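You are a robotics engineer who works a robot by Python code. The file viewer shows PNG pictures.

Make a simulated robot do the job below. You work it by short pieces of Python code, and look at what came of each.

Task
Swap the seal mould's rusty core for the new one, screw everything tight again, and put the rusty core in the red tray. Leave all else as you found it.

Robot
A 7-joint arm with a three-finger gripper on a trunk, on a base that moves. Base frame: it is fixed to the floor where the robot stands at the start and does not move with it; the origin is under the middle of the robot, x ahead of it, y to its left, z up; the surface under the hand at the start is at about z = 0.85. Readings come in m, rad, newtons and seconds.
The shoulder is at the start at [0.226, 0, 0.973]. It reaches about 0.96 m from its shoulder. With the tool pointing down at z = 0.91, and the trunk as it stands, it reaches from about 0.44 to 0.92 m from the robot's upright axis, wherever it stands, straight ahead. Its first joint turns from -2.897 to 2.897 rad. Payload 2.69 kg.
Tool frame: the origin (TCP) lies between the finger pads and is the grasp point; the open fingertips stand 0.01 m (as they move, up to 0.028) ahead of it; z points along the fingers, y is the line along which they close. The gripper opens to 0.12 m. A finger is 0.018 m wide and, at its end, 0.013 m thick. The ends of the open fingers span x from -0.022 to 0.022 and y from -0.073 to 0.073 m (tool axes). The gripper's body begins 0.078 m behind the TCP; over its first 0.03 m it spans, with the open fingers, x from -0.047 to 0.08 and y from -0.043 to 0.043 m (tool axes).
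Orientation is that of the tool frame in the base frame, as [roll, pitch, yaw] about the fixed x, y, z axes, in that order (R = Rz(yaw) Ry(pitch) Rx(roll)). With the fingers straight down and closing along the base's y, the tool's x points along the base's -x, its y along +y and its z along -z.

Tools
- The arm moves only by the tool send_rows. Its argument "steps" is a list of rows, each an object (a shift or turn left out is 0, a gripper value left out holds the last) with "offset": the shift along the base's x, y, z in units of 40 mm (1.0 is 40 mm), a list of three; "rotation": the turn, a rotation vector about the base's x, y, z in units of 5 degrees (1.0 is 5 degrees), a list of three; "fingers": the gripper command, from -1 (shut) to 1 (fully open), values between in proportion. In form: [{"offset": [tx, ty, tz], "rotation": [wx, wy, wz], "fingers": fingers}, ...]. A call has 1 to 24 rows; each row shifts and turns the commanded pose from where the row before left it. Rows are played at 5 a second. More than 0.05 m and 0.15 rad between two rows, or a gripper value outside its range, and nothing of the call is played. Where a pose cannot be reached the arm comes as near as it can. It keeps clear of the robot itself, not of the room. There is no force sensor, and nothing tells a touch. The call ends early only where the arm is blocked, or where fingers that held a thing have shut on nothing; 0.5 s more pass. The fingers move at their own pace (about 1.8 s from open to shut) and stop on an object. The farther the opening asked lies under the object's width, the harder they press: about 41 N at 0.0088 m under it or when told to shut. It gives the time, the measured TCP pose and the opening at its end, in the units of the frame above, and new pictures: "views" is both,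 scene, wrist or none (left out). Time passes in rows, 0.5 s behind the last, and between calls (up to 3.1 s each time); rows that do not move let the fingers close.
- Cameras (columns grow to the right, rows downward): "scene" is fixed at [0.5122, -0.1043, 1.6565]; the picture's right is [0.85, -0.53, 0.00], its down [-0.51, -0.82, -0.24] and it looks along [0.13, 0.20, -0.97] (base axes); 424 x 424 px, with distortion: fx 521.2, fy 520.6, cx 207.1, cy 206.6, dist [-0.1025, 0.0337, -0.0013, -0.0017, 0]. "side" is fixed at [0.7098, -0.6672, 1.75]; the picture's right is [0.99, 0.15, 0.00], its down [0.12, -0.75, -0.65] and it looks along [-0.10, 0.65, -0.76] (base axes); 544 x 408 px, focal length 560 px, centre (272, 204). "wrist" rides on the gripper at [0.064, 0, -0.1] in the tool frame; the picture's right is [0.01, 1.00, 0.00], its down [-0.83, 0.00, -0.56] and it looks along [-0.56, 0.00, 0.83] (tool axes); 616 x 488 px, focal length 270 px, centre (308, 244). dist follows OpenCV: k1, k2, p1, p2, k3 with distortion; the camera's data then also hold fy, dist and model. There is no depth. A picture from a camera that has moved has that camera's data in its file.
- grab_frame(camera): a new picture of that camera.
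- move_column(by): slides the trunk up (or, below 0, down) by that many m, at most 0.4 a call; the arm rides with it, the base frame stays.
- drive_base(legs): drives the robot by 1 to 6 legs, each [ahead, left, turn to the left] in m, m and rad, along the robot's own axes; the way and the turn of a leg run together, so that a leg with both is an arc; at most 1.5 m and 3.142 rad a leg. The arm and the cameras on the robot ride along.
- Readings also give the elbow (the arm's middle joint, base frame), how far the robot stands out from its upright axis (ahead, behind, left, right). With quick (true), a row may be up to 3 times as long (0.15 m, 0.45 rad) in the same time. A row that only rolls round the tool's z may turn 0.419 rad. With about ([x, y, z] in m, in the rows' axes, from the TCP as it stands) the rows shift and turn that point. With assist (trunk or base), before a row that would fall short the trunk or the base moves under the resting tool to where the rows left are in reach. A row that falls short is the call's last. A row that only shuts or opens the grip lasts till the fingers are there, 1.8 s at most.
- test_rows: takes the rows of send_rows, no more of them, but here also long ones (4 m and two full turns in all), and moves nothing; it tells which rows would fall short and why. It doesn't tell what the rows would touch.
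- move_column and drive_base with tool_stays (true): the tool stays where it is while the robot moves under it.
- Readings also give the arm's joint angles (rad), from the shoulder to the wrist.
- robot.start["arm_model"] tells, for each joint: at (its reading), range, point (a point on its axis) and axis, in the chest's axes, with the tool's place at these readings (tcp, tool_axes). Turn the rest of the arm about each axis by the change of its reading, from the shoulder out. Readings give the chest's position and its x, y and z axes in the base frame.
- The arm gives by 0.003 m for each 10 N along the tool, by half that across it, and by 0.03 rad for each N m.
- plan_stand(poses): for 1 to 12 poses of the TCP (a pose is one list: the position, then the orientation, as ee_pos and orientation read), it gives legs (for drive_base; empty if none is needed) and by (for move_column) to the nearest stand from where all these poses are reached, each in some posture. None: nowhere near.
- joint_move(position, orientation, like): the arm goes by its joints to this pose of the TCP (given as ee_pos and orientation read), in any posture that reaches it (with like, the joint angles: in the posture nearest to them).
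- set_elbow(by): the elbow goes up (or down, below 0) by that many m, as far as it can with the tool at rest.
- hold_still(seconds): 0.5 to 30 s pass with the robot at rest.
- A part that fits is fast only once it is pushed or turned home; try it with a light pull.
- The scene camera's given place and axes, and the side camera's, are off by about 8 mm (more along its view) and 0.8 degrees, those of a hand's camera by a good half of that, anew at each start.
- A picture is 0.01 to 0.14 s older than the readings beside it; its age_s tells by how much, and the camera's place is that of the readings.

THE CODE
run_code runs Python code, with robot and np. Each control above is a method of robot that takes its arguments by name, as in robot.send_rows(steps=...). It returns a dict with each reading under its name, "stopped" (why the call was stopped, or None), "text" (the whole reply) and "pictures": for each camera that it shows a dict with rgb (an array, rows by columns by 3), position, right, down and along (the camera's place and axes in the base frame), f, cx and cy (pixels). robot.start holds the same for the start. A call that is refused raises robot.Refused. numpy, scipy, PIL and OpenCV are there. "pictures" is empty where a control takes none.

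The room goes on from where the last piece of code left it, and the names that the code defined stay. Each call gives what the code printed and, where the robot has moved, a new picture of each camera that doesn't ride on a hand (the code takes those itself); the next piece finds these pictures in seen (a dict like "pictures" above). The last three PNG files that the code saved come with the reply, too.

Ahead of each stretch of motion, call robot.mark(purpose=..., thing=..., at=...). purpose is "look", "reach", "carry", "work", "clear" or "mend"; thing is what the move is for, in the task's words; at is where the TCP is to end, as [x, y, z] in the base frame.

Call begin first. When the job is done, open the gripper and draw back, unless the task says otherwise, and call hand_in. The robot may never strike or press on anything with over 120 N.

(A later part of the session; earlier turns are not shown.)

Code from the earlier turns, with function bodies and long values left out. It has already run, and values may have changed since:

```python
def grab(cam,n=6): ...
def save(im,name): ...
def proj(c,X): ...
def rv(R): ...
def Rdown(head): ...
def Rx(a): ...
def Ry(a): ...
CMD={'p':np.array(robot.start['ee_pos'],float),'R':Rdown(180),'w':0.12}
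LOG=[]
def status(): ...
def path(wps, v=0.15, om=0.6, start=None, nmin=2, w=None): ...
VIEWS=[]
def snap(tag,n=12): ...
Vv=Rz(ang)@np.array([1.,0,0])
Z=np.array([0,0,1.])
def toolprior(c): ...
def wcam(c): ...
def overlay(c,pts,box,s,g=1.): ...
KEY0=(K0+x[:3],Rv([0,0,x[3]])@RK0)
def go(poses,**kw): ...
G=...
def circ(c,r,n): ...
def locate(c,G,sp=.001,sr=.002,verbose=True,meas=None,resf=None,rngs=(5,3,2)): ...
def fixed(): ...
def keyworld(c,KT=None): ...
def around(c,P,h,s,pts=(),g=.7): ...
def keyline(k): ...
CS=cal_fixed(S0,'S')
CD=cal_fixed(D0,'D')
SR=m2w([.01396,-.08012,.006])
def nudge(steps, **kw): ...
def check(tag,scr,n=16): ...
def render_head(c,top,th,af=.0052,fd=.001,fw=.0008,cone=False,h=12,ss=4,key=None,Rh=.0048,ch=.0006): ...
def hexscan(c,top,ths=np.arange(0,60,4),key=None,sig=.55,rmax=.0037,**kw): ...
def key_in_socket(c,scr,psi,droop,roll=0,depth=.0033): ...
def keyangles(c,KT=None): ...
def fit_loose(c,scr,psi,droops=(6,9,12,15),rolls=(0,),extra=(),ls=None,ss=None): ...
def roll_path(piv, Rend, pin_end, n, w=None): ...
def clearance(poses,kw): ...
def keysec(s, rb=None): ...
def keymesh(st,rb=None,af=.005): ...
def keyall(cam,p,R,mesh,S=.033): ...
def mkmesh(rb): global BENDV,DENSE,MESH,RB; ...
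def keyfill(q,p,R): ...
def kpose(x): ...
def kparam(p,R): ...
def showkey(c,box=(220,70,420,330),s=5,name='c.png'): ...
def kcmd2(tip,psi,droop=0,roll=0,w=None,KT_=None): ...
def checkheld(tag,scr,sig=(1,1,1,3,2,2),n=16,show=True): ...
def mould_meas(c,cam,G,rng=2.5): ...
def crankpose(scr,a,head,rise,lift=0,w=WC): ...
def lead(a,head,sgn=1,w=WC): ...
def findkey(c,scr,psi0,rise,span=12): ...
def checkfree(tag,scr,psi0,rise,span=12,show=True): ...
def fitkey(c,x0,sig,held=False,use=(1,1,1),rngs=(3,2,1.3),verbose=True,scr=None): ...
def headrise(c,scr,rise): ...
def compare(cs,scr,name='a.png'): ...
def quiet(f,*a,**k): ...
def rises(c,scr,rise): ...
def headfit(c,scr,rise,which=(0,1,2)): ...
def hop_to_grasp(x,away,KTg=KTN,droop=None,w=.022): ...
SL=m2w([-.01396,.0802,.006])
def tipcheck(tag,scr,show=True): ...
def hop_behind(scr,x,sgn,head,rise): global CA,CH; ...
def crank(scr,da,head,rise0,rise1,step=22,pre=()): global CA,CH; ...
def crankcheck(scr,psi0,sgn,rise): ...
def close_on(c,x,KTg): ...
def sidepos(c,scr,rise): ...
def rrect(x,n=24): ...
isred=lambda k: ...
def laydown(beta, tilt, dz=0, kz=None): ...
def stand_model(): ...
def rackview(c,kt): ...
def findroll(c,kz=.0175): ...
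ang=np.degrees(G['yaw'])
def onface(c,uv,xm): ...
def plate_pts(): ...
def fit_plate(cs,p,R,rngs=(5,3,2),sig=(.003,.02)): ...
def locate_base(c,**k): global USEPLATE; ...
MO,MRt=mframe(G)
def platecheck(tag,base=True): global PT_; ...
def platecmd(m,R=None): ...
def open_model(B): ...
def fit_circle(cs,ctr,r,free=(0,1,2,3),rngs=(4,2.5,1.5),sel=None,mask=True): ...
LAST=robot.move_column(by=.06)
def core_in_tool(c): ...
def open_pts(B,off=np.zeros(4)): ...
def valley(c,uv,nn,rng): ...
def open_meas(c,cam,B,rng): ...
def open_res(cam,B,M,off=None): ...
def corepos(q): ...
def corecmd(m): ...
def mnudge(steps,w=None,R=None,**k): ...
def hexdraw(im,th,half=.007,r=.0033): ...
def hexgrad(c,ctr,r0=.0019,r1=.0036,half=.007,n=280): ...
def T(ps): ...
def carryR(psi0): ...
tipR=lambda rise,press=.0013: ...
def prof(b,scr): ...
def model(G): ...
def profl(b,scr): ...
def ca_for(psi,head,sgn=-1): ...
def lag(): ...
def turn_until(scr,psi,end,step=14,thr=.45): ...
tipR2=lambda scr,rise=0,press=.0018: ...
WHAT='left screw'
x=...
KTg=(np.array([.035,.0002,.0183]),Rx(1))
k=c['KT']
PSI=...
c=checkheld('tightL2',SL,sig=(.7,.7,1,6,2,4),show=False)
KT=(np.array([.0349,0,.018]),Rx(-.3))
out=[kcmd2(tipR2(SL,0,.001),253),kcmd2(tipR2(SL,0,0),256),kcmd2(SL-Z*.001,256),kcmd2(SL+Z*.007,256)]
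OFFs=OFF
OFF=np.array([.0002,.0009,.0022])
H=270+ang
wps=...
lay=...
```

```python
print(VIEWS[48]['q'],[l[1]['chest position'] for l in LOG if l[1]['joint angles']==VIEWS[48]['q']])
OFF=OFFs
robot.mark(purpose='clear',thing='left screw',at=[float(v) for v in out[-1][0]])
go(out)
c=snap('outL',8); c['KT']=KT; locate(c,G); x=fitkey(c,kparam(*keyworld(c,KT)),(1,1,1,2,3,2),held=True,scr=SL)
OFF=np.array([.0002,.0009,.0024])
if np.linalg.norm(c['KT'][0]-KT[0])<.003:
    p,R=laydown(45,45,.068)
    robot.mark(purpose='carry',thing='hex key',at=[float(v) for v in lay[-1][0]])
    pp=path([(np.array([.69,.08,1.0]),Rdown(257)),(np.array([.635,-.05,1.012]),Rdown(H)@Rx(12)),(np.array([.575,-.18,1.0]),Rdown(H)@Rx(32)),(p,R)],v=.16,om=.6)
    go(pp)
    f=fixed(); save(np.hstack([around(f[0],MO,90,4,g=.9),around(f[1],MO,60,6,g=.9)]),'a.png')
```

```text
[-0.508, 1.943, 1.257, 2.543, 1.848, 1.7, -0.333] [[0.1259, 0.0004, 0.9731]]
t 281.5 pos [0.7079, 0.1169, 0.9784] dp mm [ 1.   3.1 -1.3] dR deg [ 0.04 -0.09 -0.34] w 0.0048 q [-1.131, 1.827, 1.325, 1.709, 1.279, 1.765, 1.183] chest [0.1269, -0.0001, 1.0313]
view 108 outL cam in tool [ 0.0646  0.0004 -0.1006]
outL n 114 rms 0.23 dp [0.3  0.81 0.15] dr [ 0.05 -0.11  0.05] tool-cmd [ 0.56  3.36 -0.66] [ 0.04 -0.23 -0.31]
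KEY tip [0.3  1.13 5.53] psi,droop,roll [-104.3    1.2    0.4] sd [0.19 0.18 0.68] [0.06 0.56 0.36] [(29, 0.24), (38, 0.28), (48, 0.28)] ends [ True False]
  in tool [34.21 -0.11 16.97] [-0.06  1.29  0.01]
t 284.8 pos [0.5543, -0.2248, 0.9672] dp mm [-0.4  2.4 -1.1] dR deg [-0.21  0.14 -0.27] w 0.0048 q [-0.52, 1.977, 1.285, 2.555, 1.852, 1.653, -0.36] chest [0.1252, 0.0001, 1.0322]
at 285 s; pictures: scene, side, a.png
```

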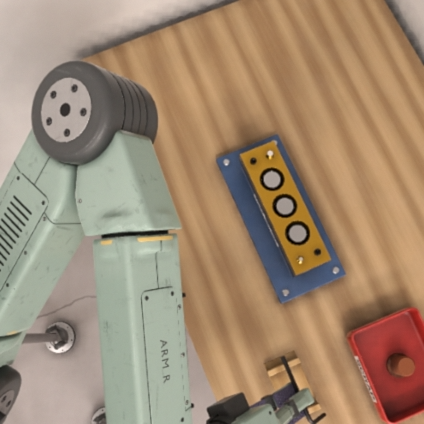

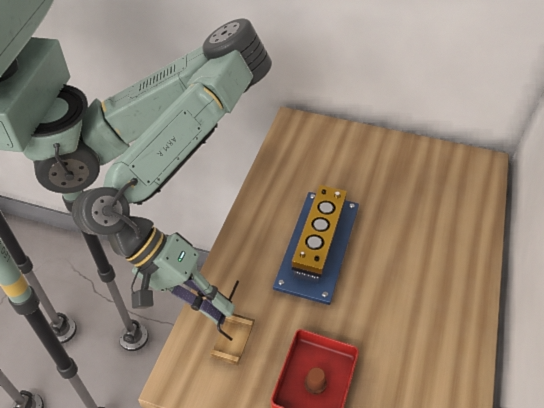

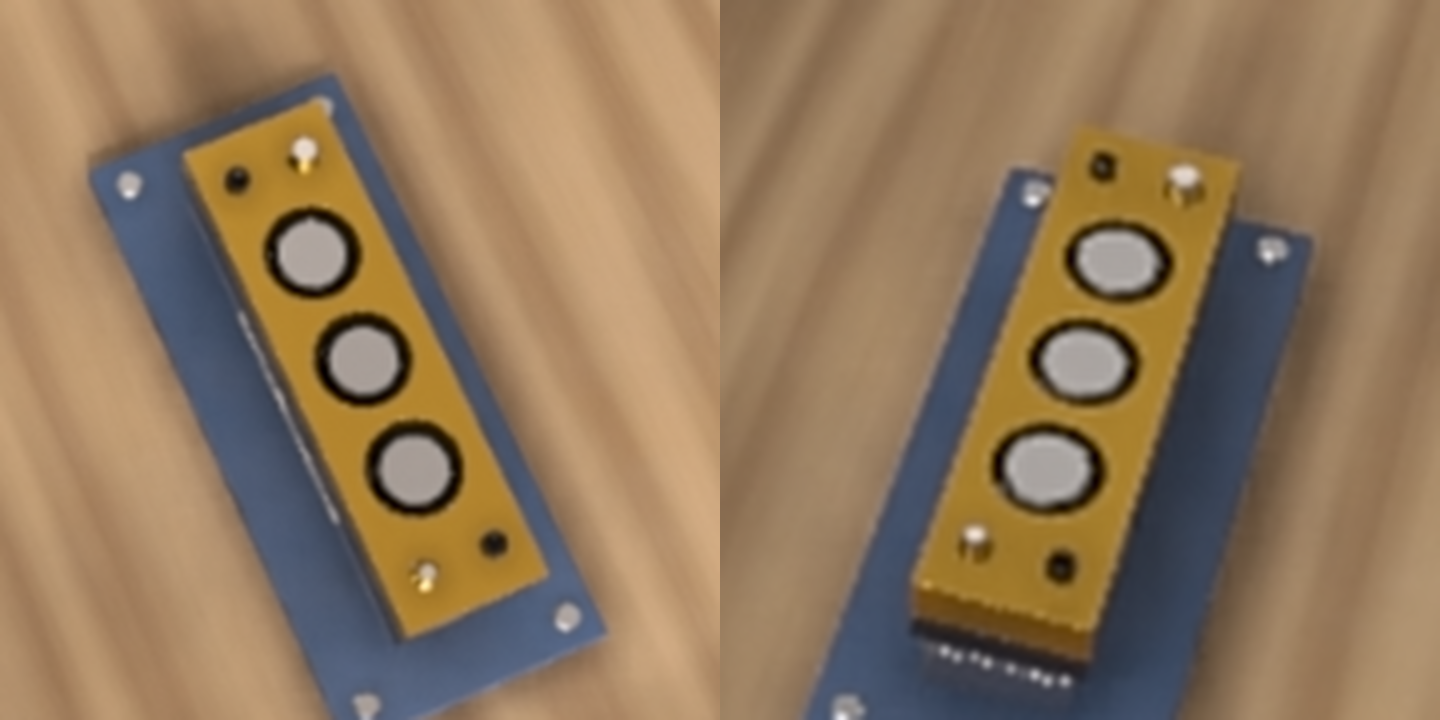

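```python
print(robot.start['pictures'].keys())
st=[]
for nm,cam in (('scene',CS),('side',CD)):
    if nm in robot.start['pictures']:
        q=dict(robot.start['pictures'][nm]); q['f32']=q['rgb'].astype(np.float32); q['cam']=cam; st.append(q)
now=(grab('scene',12),grab('side',12)); now[0]['cam']=CS; now[1]['cam']=CD
cands=[('now',now)]+([('start',tuple(st))] if len(st)==2 else [])+[(str(i),VIEWS[i]['fixed']) for i in (9,20,33) if 'fixed' in VIEWS[i]]
for nm,f in cands:
    d=dict(fixed=f,kx=None)
    for s in (SR,SL):
        try: h,t=quiet(headfit,d,s,0,(1,2)); print(nm,'R' if s is SR else 'L',t.strip())
        except Exception as e: print(nm,e)
    p2,R2,n,r=fit_plate(list(f),MO,MRt); print(nm,'plate',np.round((p2-MO)*1e3,2),np.round(np.degrees(rv(MRt.T@R2)),2),n,r)
save(np.vstack([np.hstack([around(q,s,9,15,[(proj(q['cam'],circ(s,.0047,24)[0]),(0,255,0))],.7) for q in f for s in (SR,SL)]) for nm,f in cands[:2]]),'a.png')
```

```text
dict_keys(['scene', 'wrist', 'side'])
now R head [ 0.09  0.18 -0.27] sd [0.08 0.09 0.23] [36, 36]
now L head [-0.15  0.1   0.01] sd [0.1  0.14 0.28] [36, 36]
now plate [ 0.03 -0.03  0.09] [ 0.13  0.43 -0.  ] [226, 147] 0.11
start R head [ 0.09  0.13 -0.23] sd [0.08 0.09 0.23] [36, 36]
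start L head [-0.18  0.    0.08] sd [0.1  0.14 0.28] [36, 36]
start plate [-0.48 -0.43  0.06] [0.1  0.28 0.01] [226, 178] 0.13
9 R head [-0.21  0.08  1.11] sd [0.76 0.13 2.96] [28, 0]
9 L head [-0.17  0.06 -0.01] sd [0.1  0.15 0.28] [36, 36]
9 plate [-0.48 -0.42  0.12] [ 0.04  0.44 -0.  ] [221, 129] 0.13
20 R head [0.09 0.07 0.87] sd [0.11 0.15 0.31] [20, 34]
20 L head [0. 0. 0.] sd [2. 2. 3.] [0, 0]
20 plate [-0.48 -0.39  0.1 ] [0.5  0.38 0.06] [91, 67] 0.33
33 R head [ 0.39 -0.14  4.71] sd [0.09 0.09 0.25] [36, 26]
33 L head [-0.15  0.22 -0.09] sd [0.1  0.16 0.29] [34, 36]
33 plate [-0.47 -0.44 -0.  ] [0.12 0.36 0.  ] [224, 186] 0.17
at 285 s; pictures: a.png
```

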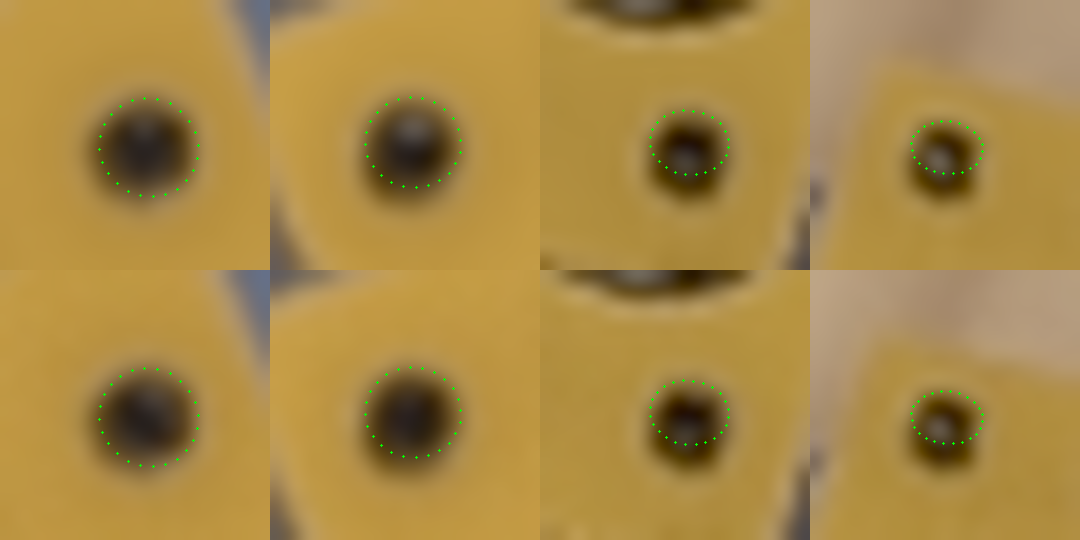

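```python
z0=LAST['ee_pos'][2]; r=robot.move_column(by=-.06); LAST=r; print(r['text'][:400])
CMD['p']=CMD['p']-Z*.06; status()
c=snap('overrack2',10); c['cam']=wcam(c); c['tool']=toolprior(c); KT=(np.array([.0345,0,.0176]),Ry(.7))
x=fitkey(c,kparam(*keyworld(c,KT)),(1,1,1,2,2,2),held=True,scr=KEY0[0]+Vv*.033); print('by grip',KEY0[1].T@(kparam(*keyworld(c,KT))[:3]-KEY0[0])*1e3)
b=c['fixed'][1]; kw=keyworld(c,KT)
save(np.hstack([overlay(c,[(proj(c['cam'],stand_model()),(0,255,0)),(proj(c['cam'],keyline(kw)),(255,0,0))],(230,100,390,300),3,.7),overlay(b,[(proj(CD,keyline(kw)),(255,0,0))],(190,295,265,370),8,.7)]),'a.png')
```

```text
time_s: 286.1
ee_pos: [0.5538, -0.2252, 0.9081]
orientation: [-2.354, 0.003, -1.734]
width: 0.0048
joint angles: [-0.518, 1.984, 1.281, 2.552, 1.847, 1.656, -0.356]
elbow: [0.5246, 0.1301, 1.1262]
trunk travel left (down, up): [-0.55, 0.063]
robot x, y, heading: [0.0018, -0.0004, 0.004]
stands out: [0.603, 0.306, 0.306, 0.306]
chest position: [0.1254, -0.0, 0.9729]
chest axes: [[1.0, 0.0, 0.0], [0
t 286.1 pos [0.5538, -0.2252, 0.9081] dp mm [-0.9  2.  -0.2] dR deg [ 0.15 -0.15 -0.27] w 0.0048 q [-0.518, 1.984, 1.281, 2.552, 1.847, 1.656, -0.356] chest [0.1254, -0.0, 0.9729]
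view 109 overrack2 cam in tool [ 0.0649 -0.0015 -0.0986]
KEY tip [-2.    1.53  5.61] psi,droop,roll [-99.7   0.2  43.9] sd [0.23 0.09 0.18] [0.14 0.17 0.35] [(34, 0.25), (70, 0.22), (54, 0.28)] ends [False False]
  in tool [33.43 -0.16 16.62] [-1.15  0.48 -0.  ]
by grip [ 0.0195 -5.2634 31.8343]
at 286 s; pictures: scene, side, a.png
```

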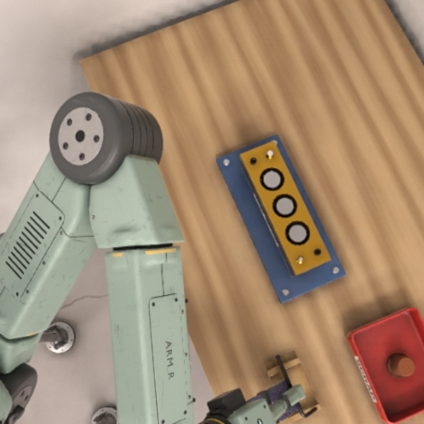

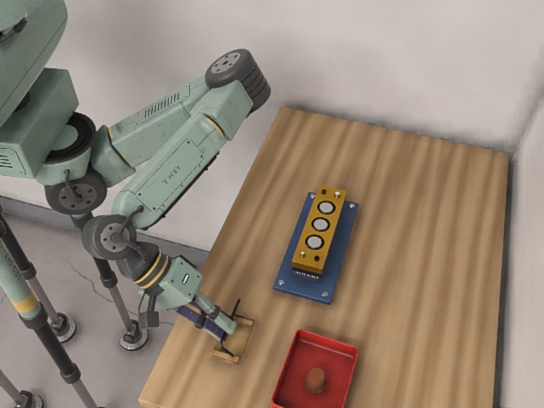

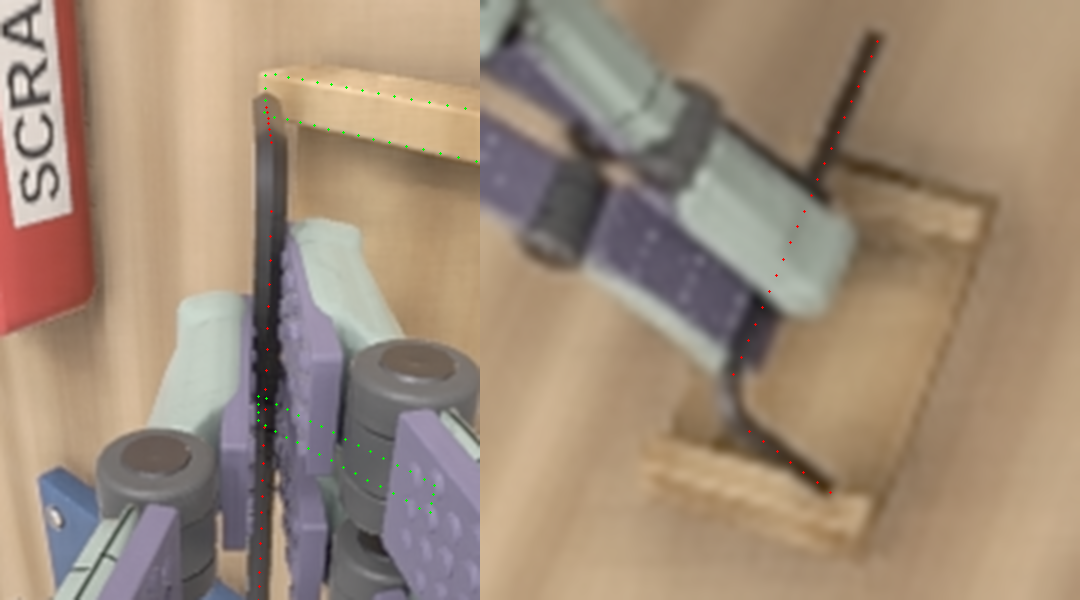

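```python
KT=(np.array([.034,0,.0171]),Ry(.5)); OFF=np.array([-.0005,.0015,.0006])
lay=[laydown(45,45,.003),laydown(45,45,0),laydown(40,44),laydown(35,42),laydown(30,40),laydown(25,38)]+[laydown(b,t,0,kz-.0014) for b,t,kz in((21,36,.0177),(17,33.5,.0172),(13,31,.0168),(9.5,28.5,.0165),(6.5,26.5,.0163),(4.5,25.5,.0162))]
print((lay[0][0]-CMD['p'])*1e3)
go([(p,R,None) for p,R in lay])
c=snap('laid',10); k=findroll(c,.0148); kw=keyworld(c,k); c['fixed']=fixed(); b=c['fixed'][1]
print(KEY0[1].T@(kw[0]-KEY0[0])*1e3,KEY0[1].T@(kw[0]+kw[1][:,2]*.033-KEY0[0])*1e3)
save(np.hstack([overlay(c,[(proj(c['cam'],stand_model()),(0,255,0)),(proj(c['cam'],keyline(KEY0)),(255,0,0))],(230,100,390,300),3,.7),overlay(b,[(proj(CD,keyline(KEY0)),(255,0,0))],(190,295,265,370),8,.7)]),'a.png')
```

```text
[ 1.1864 -1.5891 -3.8364]
t 288.9 pos [0.5513, -0.2261, 0.8815] dp mm [-0.8  2.  -1.2] dR deg [-0.3  -0.45 -0.1 ] w 0.0051 q [-0.529, 1.881, 1.274, 2.391, 1.593, 1.611, -0.169] chest [0.1254, 0.0001, 0.9729]
view 110 laid cam in tool [ 0.0644 -0.0025 -0.1007]
roll 51.0
[ 0.2387 -2.3553  0.1265] [ 0.3382  5.102  32.2727]
at 289 s; pictures: scene, side, a.png
```

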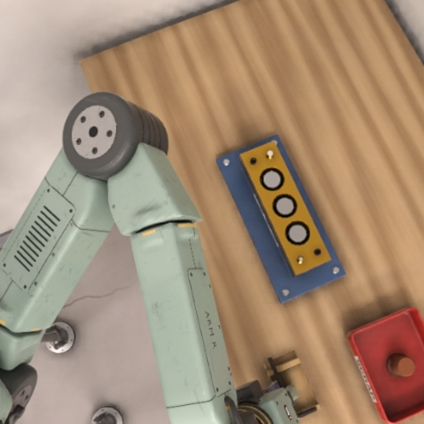

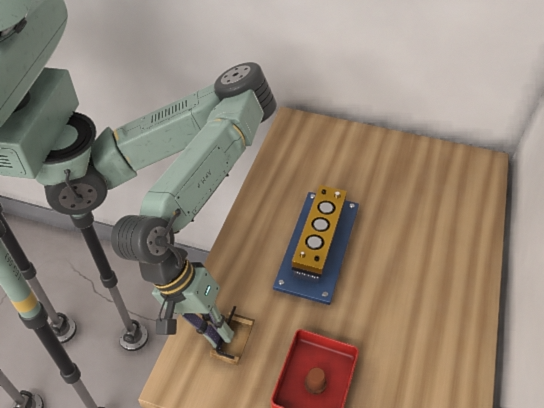

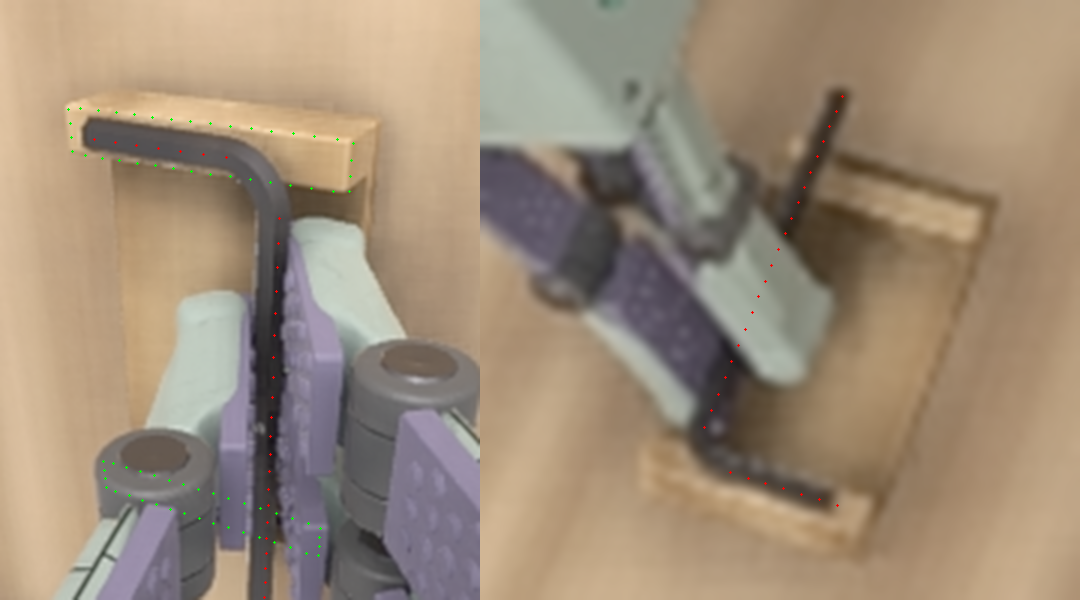

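```python
R=CMD['R']; p0=CMD['p'].copy(); pe=np.array([.52,-.215,1.02])
robot.mark(purpose='clear',thing='hex key',at=[float(v) for v in pe])
go([(p0,R,.012)])
pp=path([(p0-R[:,2]*.03,R),(pe,Rdown(H)@Rx(12))],v=.11,om=.5)
pp=[(p,Q,.012 if np.linalg.norm(p-p0)<.04 else .08) for p,Q,_ in pp]
go(pp)
f=fixed(); c=snap('end',8)
save(np.hstack([overlay(f[1],[(proj(CD,keyline(KEY0)),(255,0,0))],(180,170,400,408),3,.9),overlay(st[1],[],(180,170,400,408),3,.9)]),'a.png'); save(c['rgb'],'b.png')
save(np.hstack([st[0]['rgb'],f[0]['rgb']]),'c.png')
```

```text
t 289.9 pos [0.5514, -0.2261, 0.882] dp mm [-0.7  2.  -0.7] dR deg [-0.14 -0.13 -0.1 ] w 0.0117 q [-0.529, 1.881, 1.274, 2.384, 1.585, 1.613, -0.162] chest [0.1253, 0.0001, 0.9729]
t 291.9 pos [0.5196, -0.2133, 1.02] dp mm [-0.4  1.7  0. ] dR deg [-0.26 -0.2  -0.56] w 0.0804 q [-0.517, 1.974, 0.955, 2.093, 1.115, 1.843, -0.002] chest [0.1254, -0.001, 0.9718]
view 111 end cam in tool [ 0.064  -0.0007 -0.0995]
at 292 s; pictures: scene, side, a.png, b.png, c.png
```

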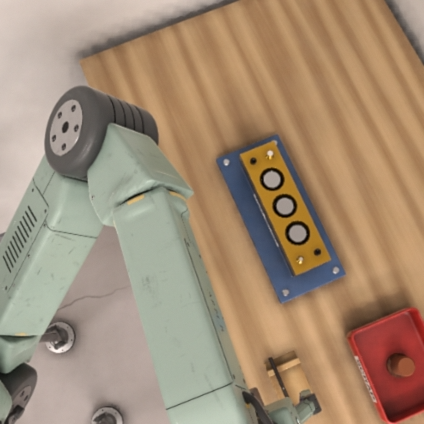

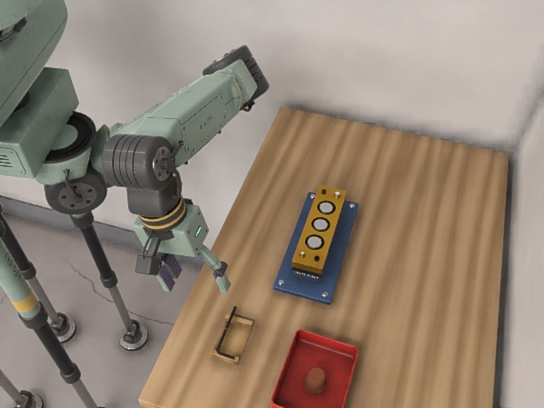

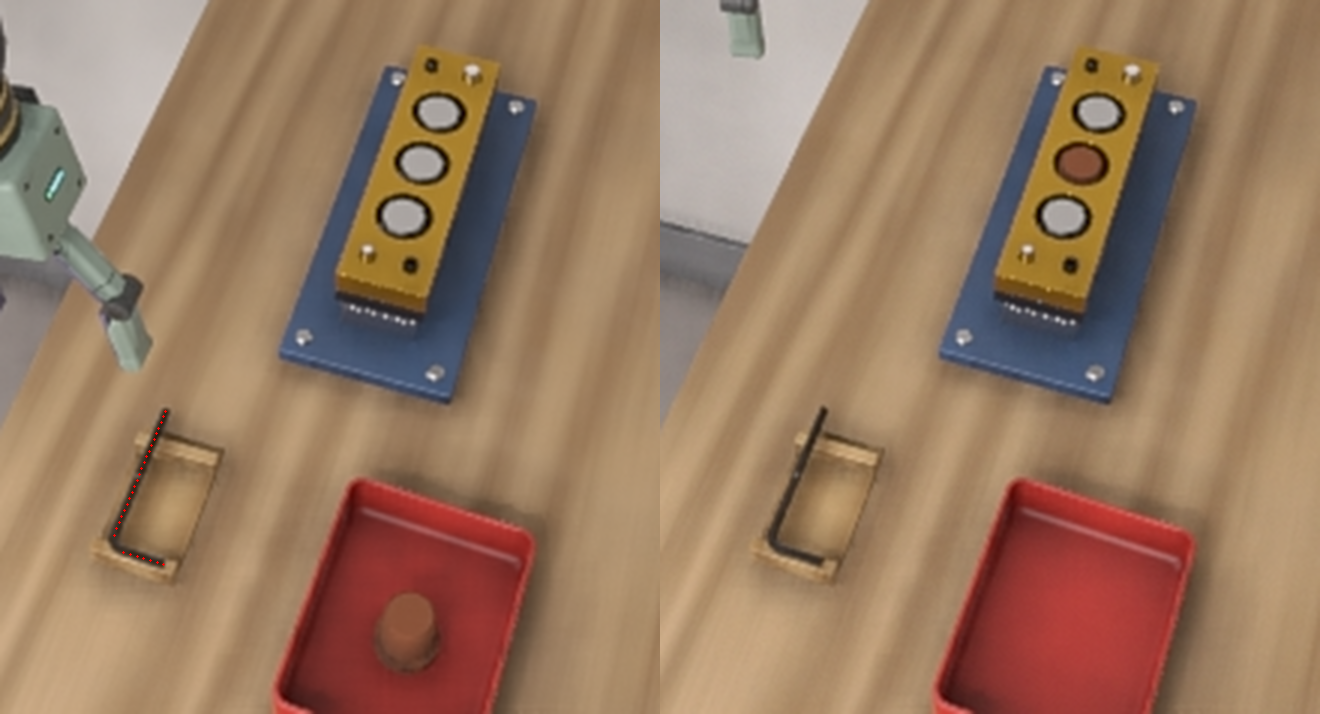

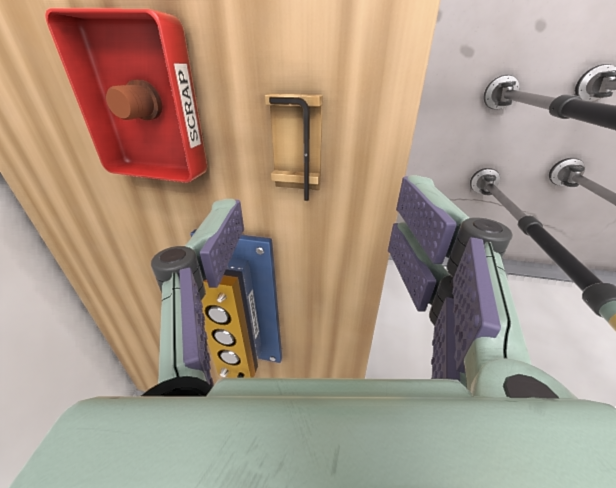

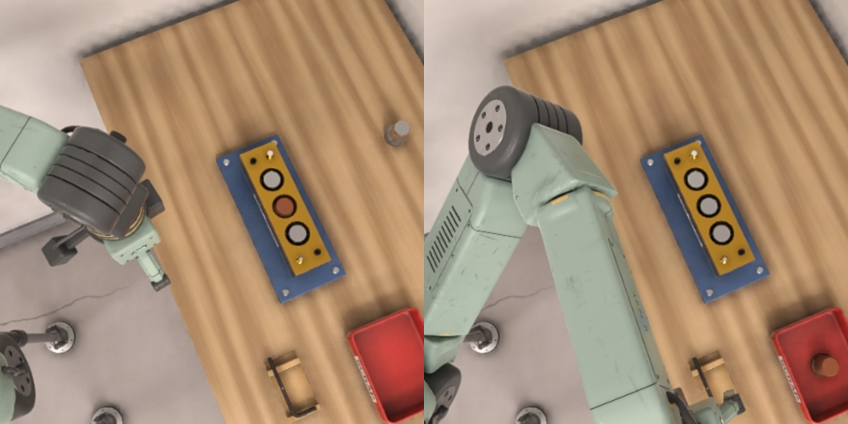

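Request:
hand_in()

```text
Handed in.
```

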